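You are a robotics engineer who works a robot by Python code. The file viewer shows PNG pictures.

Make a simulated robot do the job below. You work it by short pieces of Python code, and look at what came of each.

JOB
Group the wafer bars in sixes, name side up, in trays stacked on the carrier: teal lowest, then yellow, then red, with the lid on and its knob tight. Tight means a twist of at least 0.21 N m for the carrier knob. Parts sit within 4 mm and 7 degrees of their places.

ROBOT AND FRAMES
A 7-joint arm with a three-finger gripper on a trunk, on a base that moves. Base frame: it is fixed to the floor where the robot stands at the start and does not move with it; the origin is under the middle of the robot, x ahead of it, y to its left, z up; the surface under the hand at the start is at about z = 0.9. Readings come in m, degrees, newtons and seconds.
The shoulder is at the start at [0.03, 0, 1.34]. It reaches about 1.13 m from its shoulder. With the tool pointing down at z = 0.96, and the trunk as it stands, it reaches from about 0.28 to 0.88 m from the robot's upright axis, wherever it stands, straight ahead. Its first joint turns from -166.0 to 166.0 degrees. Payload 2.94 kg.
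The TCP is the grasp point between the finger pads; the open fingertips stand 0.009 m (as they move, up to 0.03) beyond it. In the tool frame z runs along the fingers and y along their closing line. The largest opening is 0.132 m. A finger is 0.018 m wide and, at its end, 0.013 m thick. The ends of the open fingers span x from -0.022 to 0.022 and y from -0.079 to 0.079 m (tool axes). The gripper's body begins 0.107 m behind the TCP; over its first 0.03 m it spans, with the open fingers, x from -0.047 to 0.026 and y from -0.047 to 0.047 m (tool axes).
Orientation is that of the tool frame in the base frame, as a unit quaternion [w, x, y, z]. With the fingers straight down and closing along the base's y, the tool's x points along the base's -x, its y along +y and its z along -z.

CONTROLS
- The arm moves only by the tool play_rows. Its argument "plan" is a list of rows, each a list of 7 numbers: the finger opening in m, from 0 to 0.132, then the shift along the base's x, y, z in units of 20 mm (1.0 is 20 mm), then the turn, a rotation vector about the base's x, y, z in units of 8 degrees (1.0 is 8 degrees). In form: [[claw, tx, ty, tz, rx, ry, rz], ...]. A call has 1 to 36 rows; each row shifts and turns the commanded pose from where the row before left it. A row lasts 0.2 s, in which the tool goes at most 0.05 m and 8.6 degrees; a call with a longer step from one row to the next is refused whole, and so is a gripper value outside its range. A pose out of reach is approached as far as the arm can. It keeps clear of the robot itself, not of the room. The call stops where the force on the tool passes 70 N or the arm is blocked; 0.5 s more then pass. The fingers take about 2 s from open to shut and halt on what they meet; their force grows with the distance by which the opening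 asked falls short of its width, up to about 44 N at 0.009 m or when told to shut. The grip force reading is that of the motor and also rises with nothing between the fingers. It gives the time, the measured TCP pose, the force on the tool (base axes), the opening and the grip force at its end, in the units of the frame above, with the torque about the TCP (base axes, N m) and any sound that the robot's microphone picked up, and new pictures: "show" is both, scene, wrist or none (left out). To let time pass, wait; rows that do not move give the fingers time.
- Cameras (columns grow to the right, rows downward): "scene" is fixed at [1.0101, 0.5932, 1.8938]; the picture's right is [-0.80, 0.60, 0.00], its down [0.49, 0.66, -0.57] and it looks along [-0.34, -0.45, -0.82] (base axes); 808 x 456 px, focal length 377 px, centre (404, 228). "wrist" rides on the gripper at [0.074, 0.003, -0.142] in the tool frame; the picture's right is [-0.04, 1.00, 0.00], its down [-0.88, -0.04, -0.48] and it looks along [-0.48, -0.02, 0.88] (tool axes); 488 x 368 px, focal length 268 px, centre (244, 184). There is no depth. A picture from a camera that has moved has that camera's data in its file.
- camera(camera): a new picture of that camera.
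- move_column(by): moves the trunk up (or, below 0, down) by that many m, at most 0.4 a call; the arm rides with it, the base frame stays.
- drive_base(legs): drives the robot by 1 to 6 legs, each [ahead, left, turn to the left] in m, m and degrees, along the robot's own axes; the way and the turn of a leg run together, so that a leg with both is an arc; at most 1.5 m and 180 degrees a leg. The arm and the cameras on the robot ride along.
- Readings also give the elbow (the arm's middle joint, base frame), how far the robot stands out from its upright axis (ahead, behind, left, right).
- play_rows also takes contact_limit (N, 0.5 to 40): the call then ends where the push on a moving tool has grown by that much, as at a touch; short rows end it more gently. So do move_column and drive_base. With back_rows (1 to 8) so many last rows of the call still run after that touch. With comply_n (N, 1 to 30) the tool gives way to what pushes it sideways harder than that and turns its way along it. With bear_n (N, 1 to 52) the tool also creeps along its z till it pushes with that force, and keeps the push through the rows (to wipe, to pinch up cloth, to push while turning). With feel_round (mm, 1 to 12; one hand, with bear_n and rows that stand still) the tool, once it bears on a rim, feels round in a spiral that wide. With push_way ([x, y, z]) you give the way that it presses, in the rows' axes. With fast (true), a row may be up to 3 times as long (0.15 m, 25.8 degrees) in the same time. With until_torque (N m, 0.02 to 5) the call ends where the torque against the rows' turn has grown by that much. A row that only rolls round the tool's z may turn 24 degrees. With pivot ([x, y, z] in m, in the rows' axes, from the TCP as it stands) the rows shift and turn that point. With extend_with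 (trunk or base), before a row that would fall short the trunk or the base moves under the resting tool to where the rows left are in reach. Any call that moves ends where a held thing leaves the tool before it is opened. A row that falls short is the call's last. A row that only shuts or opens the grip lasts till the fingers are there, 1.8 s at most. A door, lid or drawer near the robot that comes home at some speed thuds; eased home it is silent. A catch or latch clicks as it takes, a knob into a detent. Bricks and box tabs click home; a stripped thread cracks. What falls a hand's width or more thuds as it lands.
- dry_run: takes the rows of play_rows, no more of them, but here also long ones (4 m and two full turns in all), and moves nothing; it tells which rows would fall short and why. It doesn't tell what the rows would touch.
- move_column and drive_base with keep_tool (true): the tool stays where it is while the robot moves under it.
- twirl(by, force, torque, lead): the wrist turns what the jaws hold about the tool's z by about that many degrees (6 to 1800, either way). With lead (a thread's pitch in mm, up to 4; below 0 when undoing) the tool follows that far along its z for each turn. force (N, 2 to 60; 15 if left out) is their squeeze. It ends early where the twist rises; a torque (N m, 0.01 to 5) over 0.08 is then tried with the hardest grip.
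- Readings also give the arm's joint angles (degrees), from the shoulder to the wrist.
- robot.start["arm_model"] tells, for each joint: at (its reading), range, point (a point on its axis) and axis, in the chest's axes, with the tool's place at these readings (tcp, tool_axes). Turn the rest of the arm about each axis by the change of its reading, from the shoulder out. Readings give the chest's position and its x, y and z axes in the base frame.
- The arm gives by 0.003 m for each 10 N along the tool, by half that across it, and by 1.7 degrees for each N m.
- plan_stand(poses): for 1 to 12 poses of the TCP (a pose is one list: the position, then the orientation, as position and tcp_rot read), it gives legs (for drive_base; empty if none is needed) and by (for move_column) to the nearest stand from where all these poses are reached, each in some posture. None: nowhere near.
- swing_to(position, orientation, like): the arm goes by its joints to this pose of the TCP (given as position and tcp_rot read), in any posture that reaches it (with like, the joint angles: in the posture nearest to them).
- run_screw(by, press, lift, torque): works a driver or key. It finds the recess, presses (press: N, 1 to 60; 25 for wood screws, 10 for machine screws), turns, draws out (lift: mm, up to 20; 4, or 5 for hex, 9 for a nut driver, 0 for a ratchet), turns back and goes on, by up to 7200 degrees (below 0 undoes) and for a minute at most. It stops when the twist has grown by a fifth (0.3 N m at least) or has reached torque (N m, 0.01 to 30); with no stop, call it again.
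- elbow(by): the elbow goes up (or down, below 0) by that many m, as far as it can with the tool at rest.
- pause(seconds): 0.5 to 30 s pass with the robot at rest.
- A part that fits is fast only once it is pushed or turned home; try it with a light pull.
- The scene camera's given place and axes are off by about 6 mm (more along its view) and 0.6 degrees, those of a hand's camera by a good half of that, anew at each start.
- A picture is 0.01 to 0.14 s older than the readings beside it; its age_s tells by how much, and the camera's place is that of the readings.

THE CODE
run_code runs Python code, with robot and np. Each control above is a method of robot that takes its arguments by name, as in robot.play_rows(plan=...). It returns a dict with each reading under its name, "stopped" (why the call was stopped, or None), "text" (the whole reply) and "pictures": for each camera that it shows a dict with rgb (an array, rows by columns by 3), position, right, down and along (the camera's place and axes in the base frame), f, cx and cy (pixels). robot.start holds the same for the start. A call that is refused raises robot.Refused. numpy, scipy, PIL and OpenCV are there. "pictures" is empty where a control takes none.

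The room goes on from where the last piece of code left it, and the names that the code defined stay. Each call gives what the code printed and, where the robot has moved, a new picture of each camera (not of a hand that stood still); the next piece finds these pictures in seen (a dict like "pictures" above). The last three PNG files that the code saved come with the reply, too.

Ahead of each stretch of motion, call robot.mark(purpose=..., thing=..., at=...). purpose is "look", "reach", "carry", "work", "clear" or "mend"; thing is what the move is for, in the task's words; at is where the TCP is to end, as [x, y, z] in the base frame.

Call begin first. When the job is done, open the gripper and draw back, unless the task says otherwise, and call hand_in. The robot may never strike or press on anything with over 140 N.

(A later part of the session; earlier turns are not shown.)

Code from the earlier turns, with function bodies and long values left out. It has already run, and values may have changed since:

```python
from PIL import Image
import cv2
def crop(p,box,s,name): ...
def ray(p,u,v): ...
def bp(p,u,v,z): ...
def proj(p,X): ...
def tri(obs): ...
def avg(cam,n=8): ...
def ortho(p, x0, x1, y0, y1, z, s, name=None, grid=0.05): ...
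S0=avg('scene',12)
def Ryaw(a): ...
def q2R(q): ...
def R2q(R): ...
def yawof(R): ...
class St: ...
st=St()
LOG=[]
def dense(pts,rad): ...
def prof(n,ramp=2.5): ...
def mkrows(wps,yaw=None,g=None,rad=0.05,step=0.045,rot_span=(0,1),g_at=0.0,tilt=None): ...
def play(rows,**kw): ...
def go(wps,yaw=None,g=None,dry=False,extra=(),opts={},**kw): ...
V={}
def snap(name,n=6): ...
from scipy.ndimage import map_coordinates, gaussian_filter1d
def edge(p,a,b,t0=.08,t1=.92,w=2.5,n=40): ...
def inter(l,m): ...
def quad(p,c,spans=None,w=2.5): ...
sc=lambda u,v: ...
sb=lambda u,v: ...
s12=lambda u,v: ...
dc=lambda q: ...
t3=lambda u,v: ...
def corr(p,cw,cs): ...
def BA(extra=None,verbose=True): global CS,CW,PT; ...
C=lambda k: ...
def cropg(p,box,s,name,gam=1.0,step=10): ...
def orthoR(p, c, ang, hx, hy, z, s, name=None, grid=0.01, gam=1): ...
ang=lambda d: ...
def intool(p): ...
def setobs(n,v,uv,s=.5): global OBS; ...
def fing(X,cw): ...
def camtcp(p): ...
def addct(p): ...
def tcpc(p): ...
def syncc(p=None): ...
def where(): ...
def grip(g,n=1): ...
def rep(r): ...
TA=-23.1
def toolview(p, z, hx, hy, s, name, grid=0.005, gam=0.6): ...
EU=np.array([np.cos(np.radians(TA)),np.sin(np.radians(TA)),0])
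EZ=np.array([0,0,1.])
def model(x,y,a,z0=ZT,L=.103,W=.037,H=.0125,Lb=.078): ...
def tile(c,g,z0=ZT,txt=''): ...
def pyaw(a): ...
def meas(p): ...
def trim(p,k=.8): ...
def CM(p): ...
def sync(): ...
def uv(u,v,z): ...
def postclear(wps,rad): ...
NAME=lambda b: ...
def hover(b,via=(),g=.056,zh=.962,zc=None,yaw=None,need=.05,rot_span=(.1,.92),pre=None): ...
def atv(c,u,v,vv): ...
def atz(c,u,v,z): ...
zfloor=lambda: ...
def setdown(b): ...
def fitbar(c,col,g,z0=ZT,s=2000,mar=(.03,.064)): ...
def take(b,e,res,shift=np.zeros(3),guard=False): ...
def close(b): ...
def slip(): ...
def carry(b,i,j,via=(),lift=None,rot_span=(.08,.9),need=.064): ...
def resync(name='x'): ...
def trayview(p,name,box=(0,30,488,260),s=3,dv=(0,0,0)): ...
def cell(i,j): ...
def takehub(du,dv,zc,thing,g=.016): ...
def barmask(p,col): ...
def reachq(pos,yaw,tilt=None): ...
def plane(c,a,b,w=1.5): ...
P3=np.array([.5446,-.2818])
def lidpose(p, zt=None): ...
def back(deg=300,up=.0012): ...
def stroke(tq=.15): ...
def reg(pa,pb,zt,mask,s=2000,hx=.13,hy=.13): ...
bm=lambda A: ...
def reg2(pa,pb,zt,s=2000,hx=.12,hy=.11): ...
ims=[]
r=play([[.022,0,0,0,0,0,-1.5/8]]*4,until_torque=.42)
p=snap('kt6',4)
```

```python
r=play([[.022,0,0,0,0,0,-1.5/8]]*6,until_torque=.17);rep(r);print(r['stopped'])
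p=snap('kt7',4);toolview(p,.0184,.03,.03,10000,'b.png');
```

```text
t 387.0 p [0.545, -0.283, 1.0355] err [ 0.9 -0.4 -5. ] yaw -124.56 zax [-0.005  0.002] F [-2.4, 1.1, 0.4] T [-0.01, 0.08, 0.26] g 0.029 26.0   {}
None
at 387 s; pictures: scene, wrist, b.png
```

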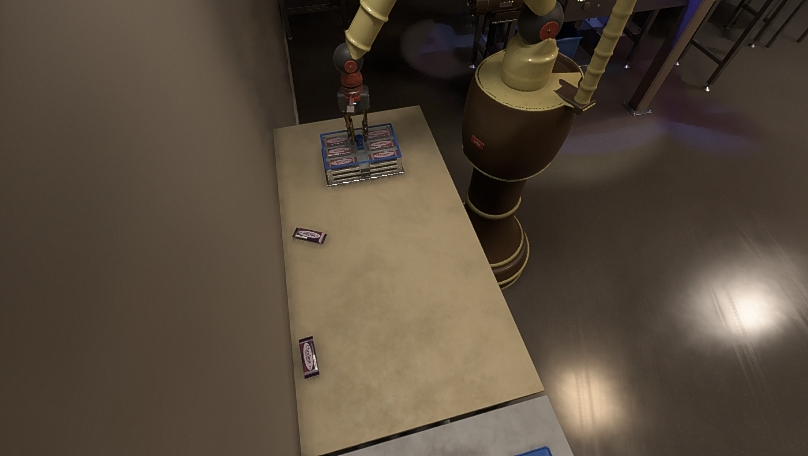

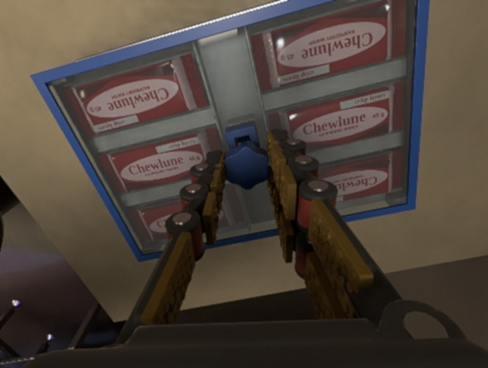

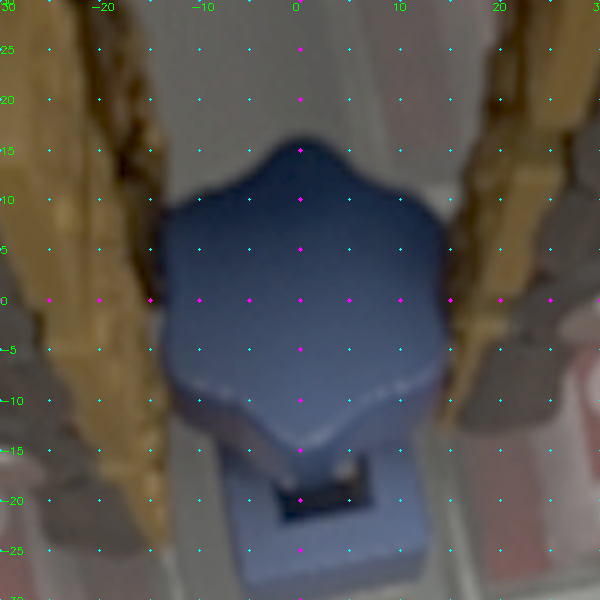

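```python
r=play([[.022,0,0,0,0,0,-2/8]]*6,until_torque=.16);rep(r);print(r['stopped'])
p=snap('kt8',4);toolview(p,.0184,.03,.03,10000,'b.png');orthoR(CM(p),P3,TA,.15,.11,.982,4000,'a.png');
```

```text
t 389.2 p [0.545, -0.2831, 1.0355] err [ 0.9 -0.5 -5. ] yaw -136.31 zax [-0.003  0.003] F [0.4, -0.3, -0.9] T [-0.04, 0.05, -0.04] g 0.029 26.1 STOP stopped in row 6: the torque grew by the amount asked; the commanded pose is now the measured one {}
stopped in row 6: the torque grew by the amount asked; the commanded pose is now the measured one
at 389 s; pictures: scene, wrist, b.png, a.png
```

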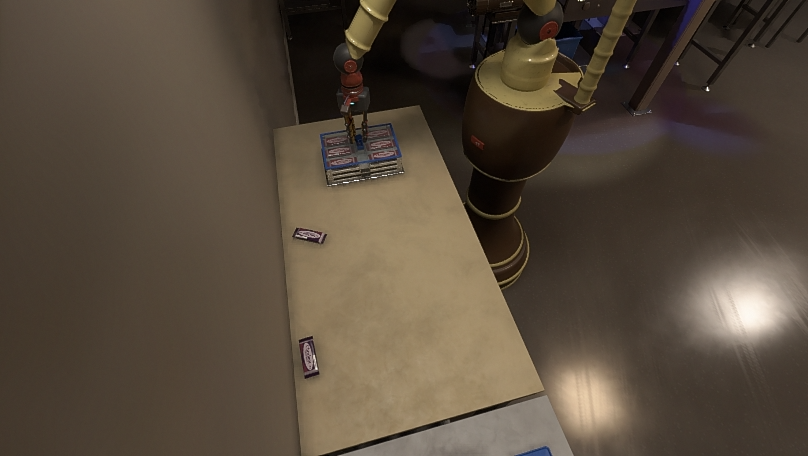

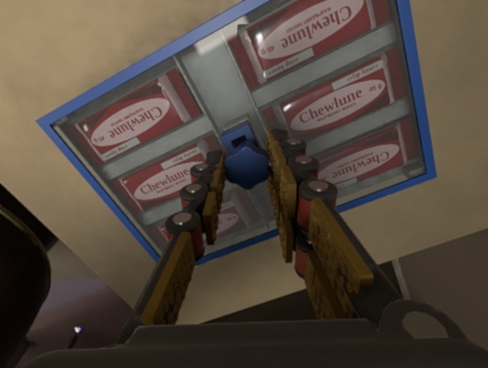

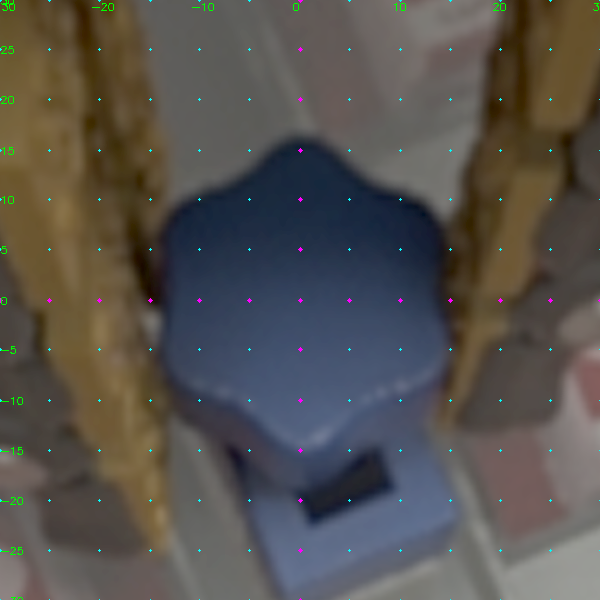

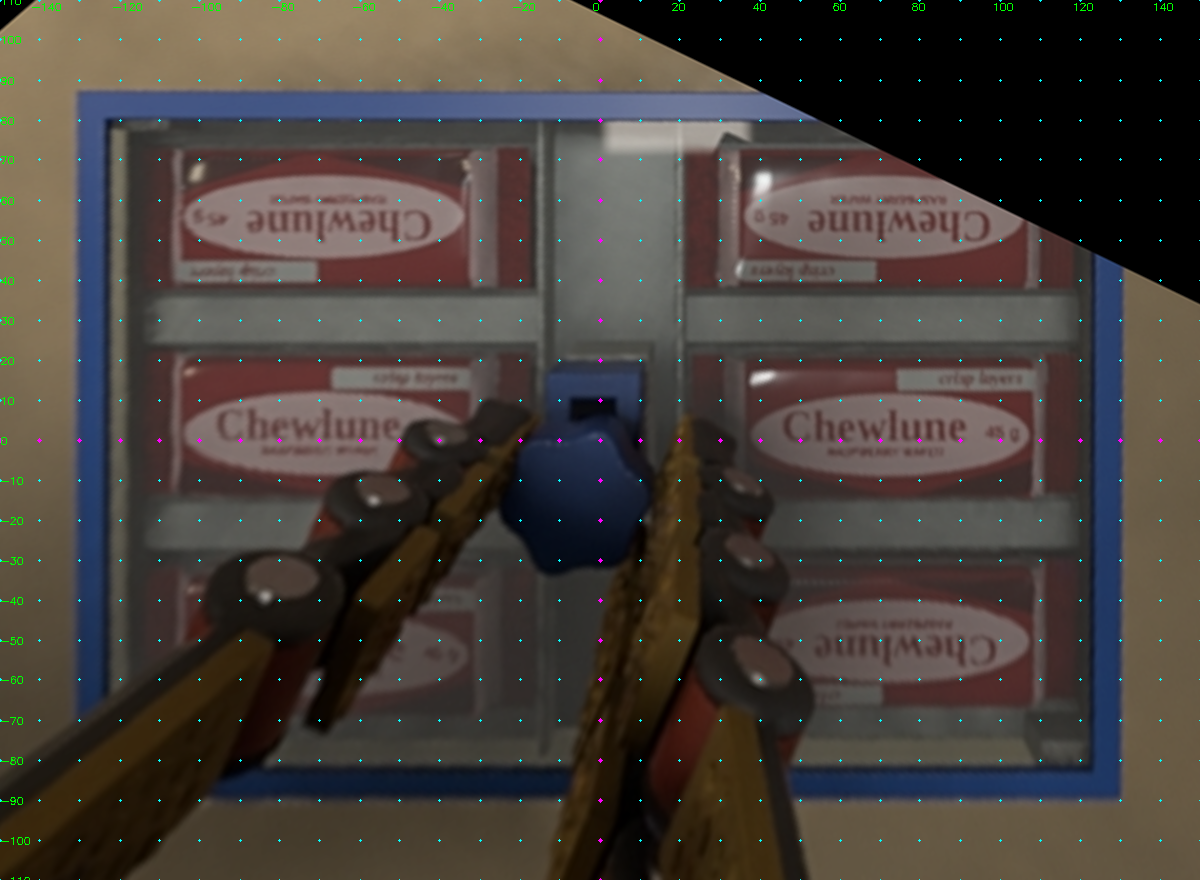

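```python
sync();st.R=q2R(st.r['tcp_rot']);st.yaw=yawof(st.R)
end=st.p+.14*EZ-.06*EU
robot.mark(purpose='clear',thing='carrier knob',at=list(end))
grip(.045)
go([st.p+.06*EZ,end],rad=.03,step=.035)
p=snap('end',6);orthoR(CM(p),P3,TA,.16,.12,.982,4000,'a.png');SE=avg('scene',10);crop(SE,(305,105,425,195),10,'b.png')
Image.fromarray(np.hstack([cv2.resize(s['rgb'][100:400,270:430],None,fx=3,fy=3,interpolation=cv2.INTER_CUBIC) for s in(S0,SE)])).save('c.png')
print([(r['time'],k,v) for r in LOG for k,v in r.items() if 'sound' in k.lower() or 'heard' in k.lower()], {k for r in LOG for k in r if k not in robot.start and not k.startswith('stopped')})
```

```text
t 390.2 p [0.5443, -0.2818, 1.035] err [-0.7  1.3 -0.5] yaw -135.84 zax [-0.004  0.005] F [-1.4, 0.4, 0.7] T [-0.01, 0.01, 0.03] g 0.0452 0.1   {'mean force': [1.12, -0.35, -0.44]}
t 392.1 p [0.4897, -0.2573, 1.1738] err [-0.1  2.3 -1.7] yaw -135.84 zax [-0.002  0.004] F [1.1, -0.9, 0.1] T [0.01, 0.02, 0.0] g 0.0452 0.1   {}
[] {'mean force', "joints allow a turn about the tool's z of"}
at 392 s; pictures: scene, wrist, a.png, b.png, c.png
```

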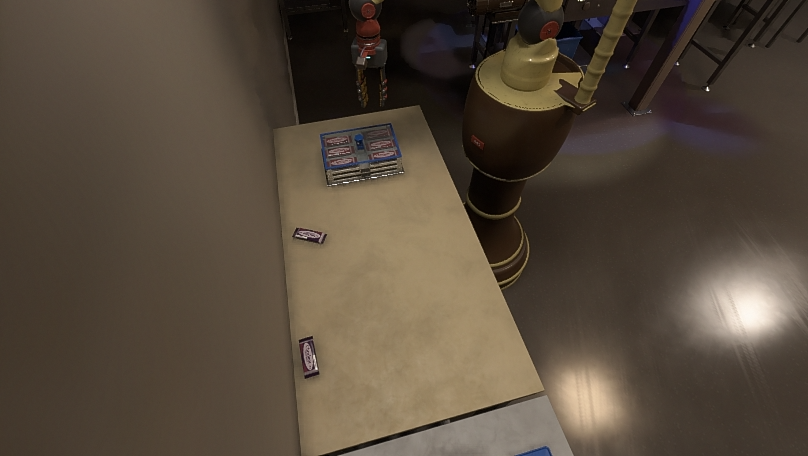

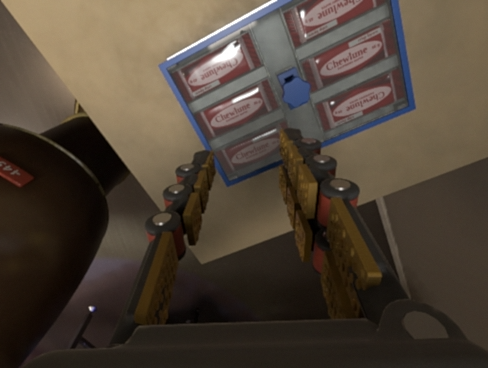

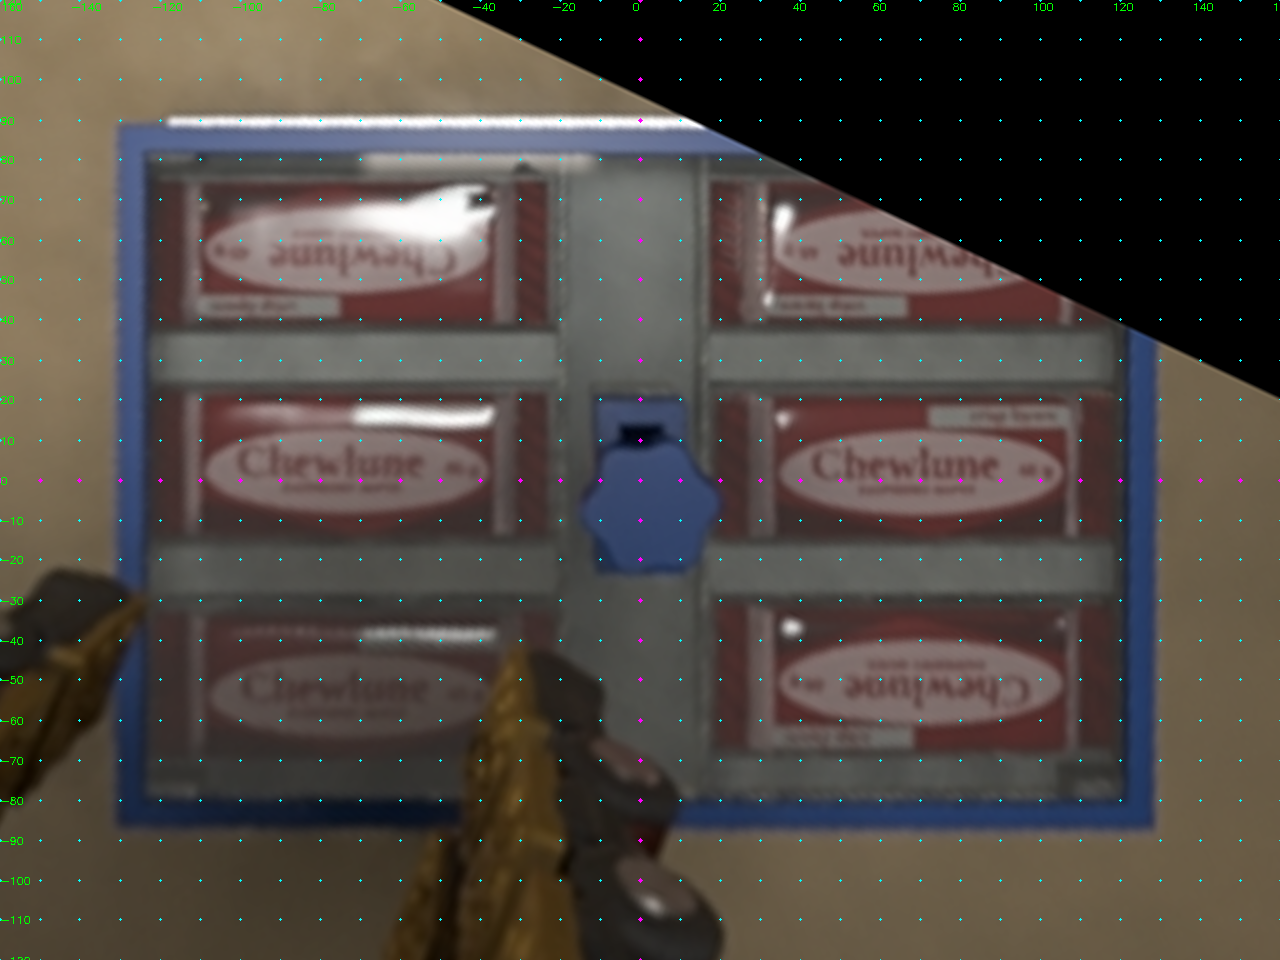

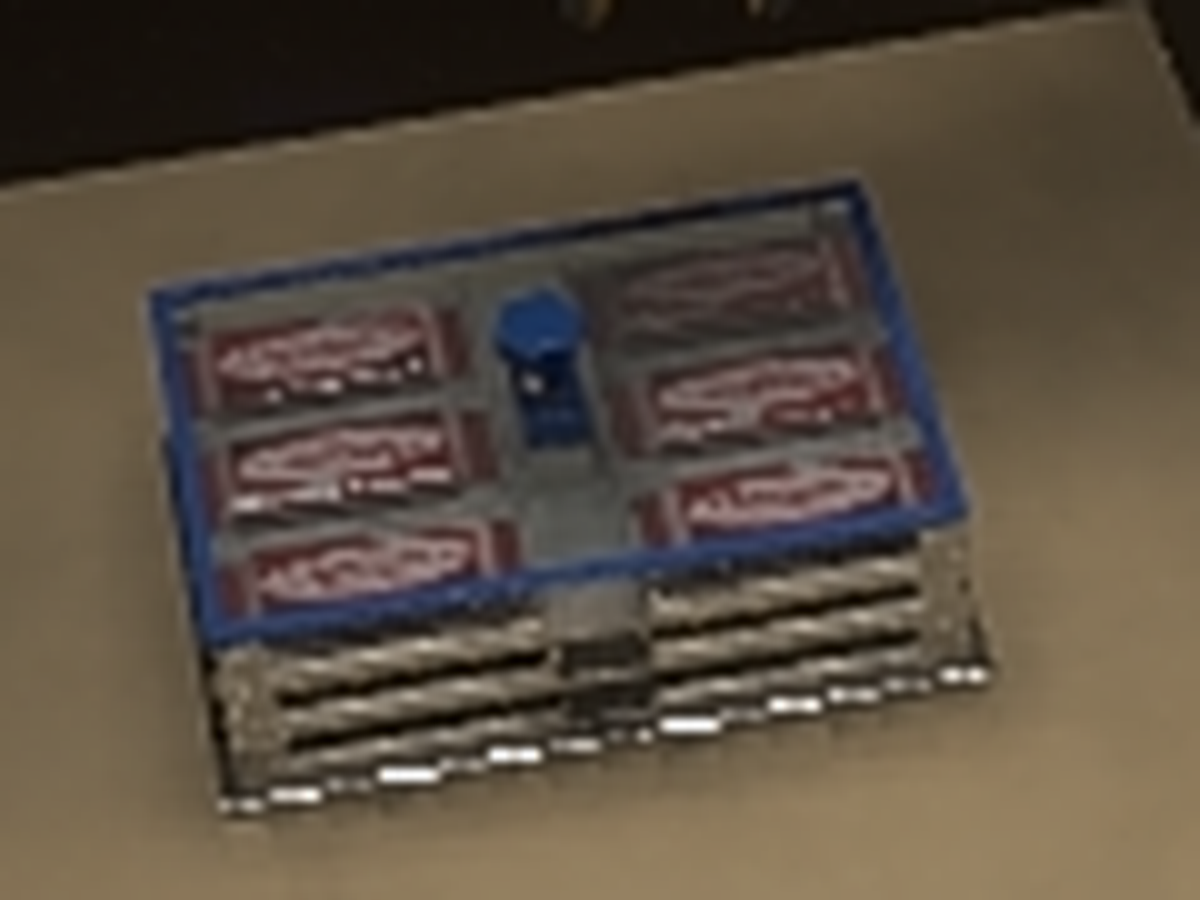

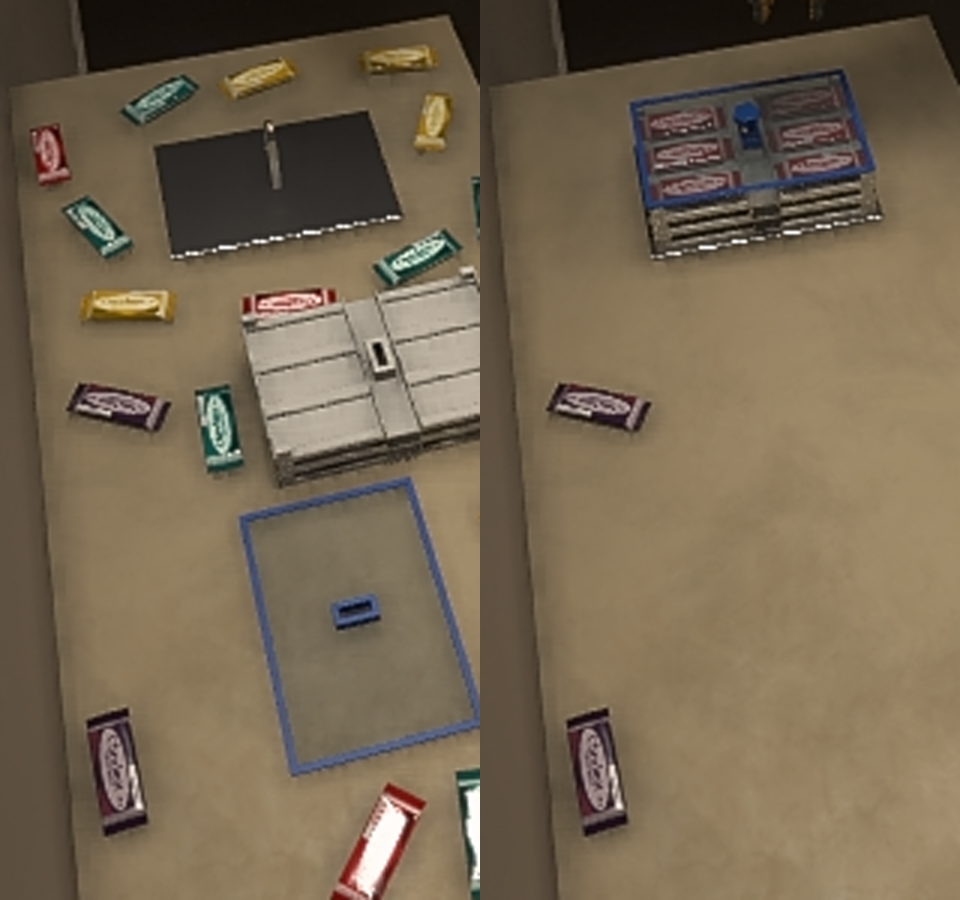

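Request:
hand_in()

```text
Handed in.
```

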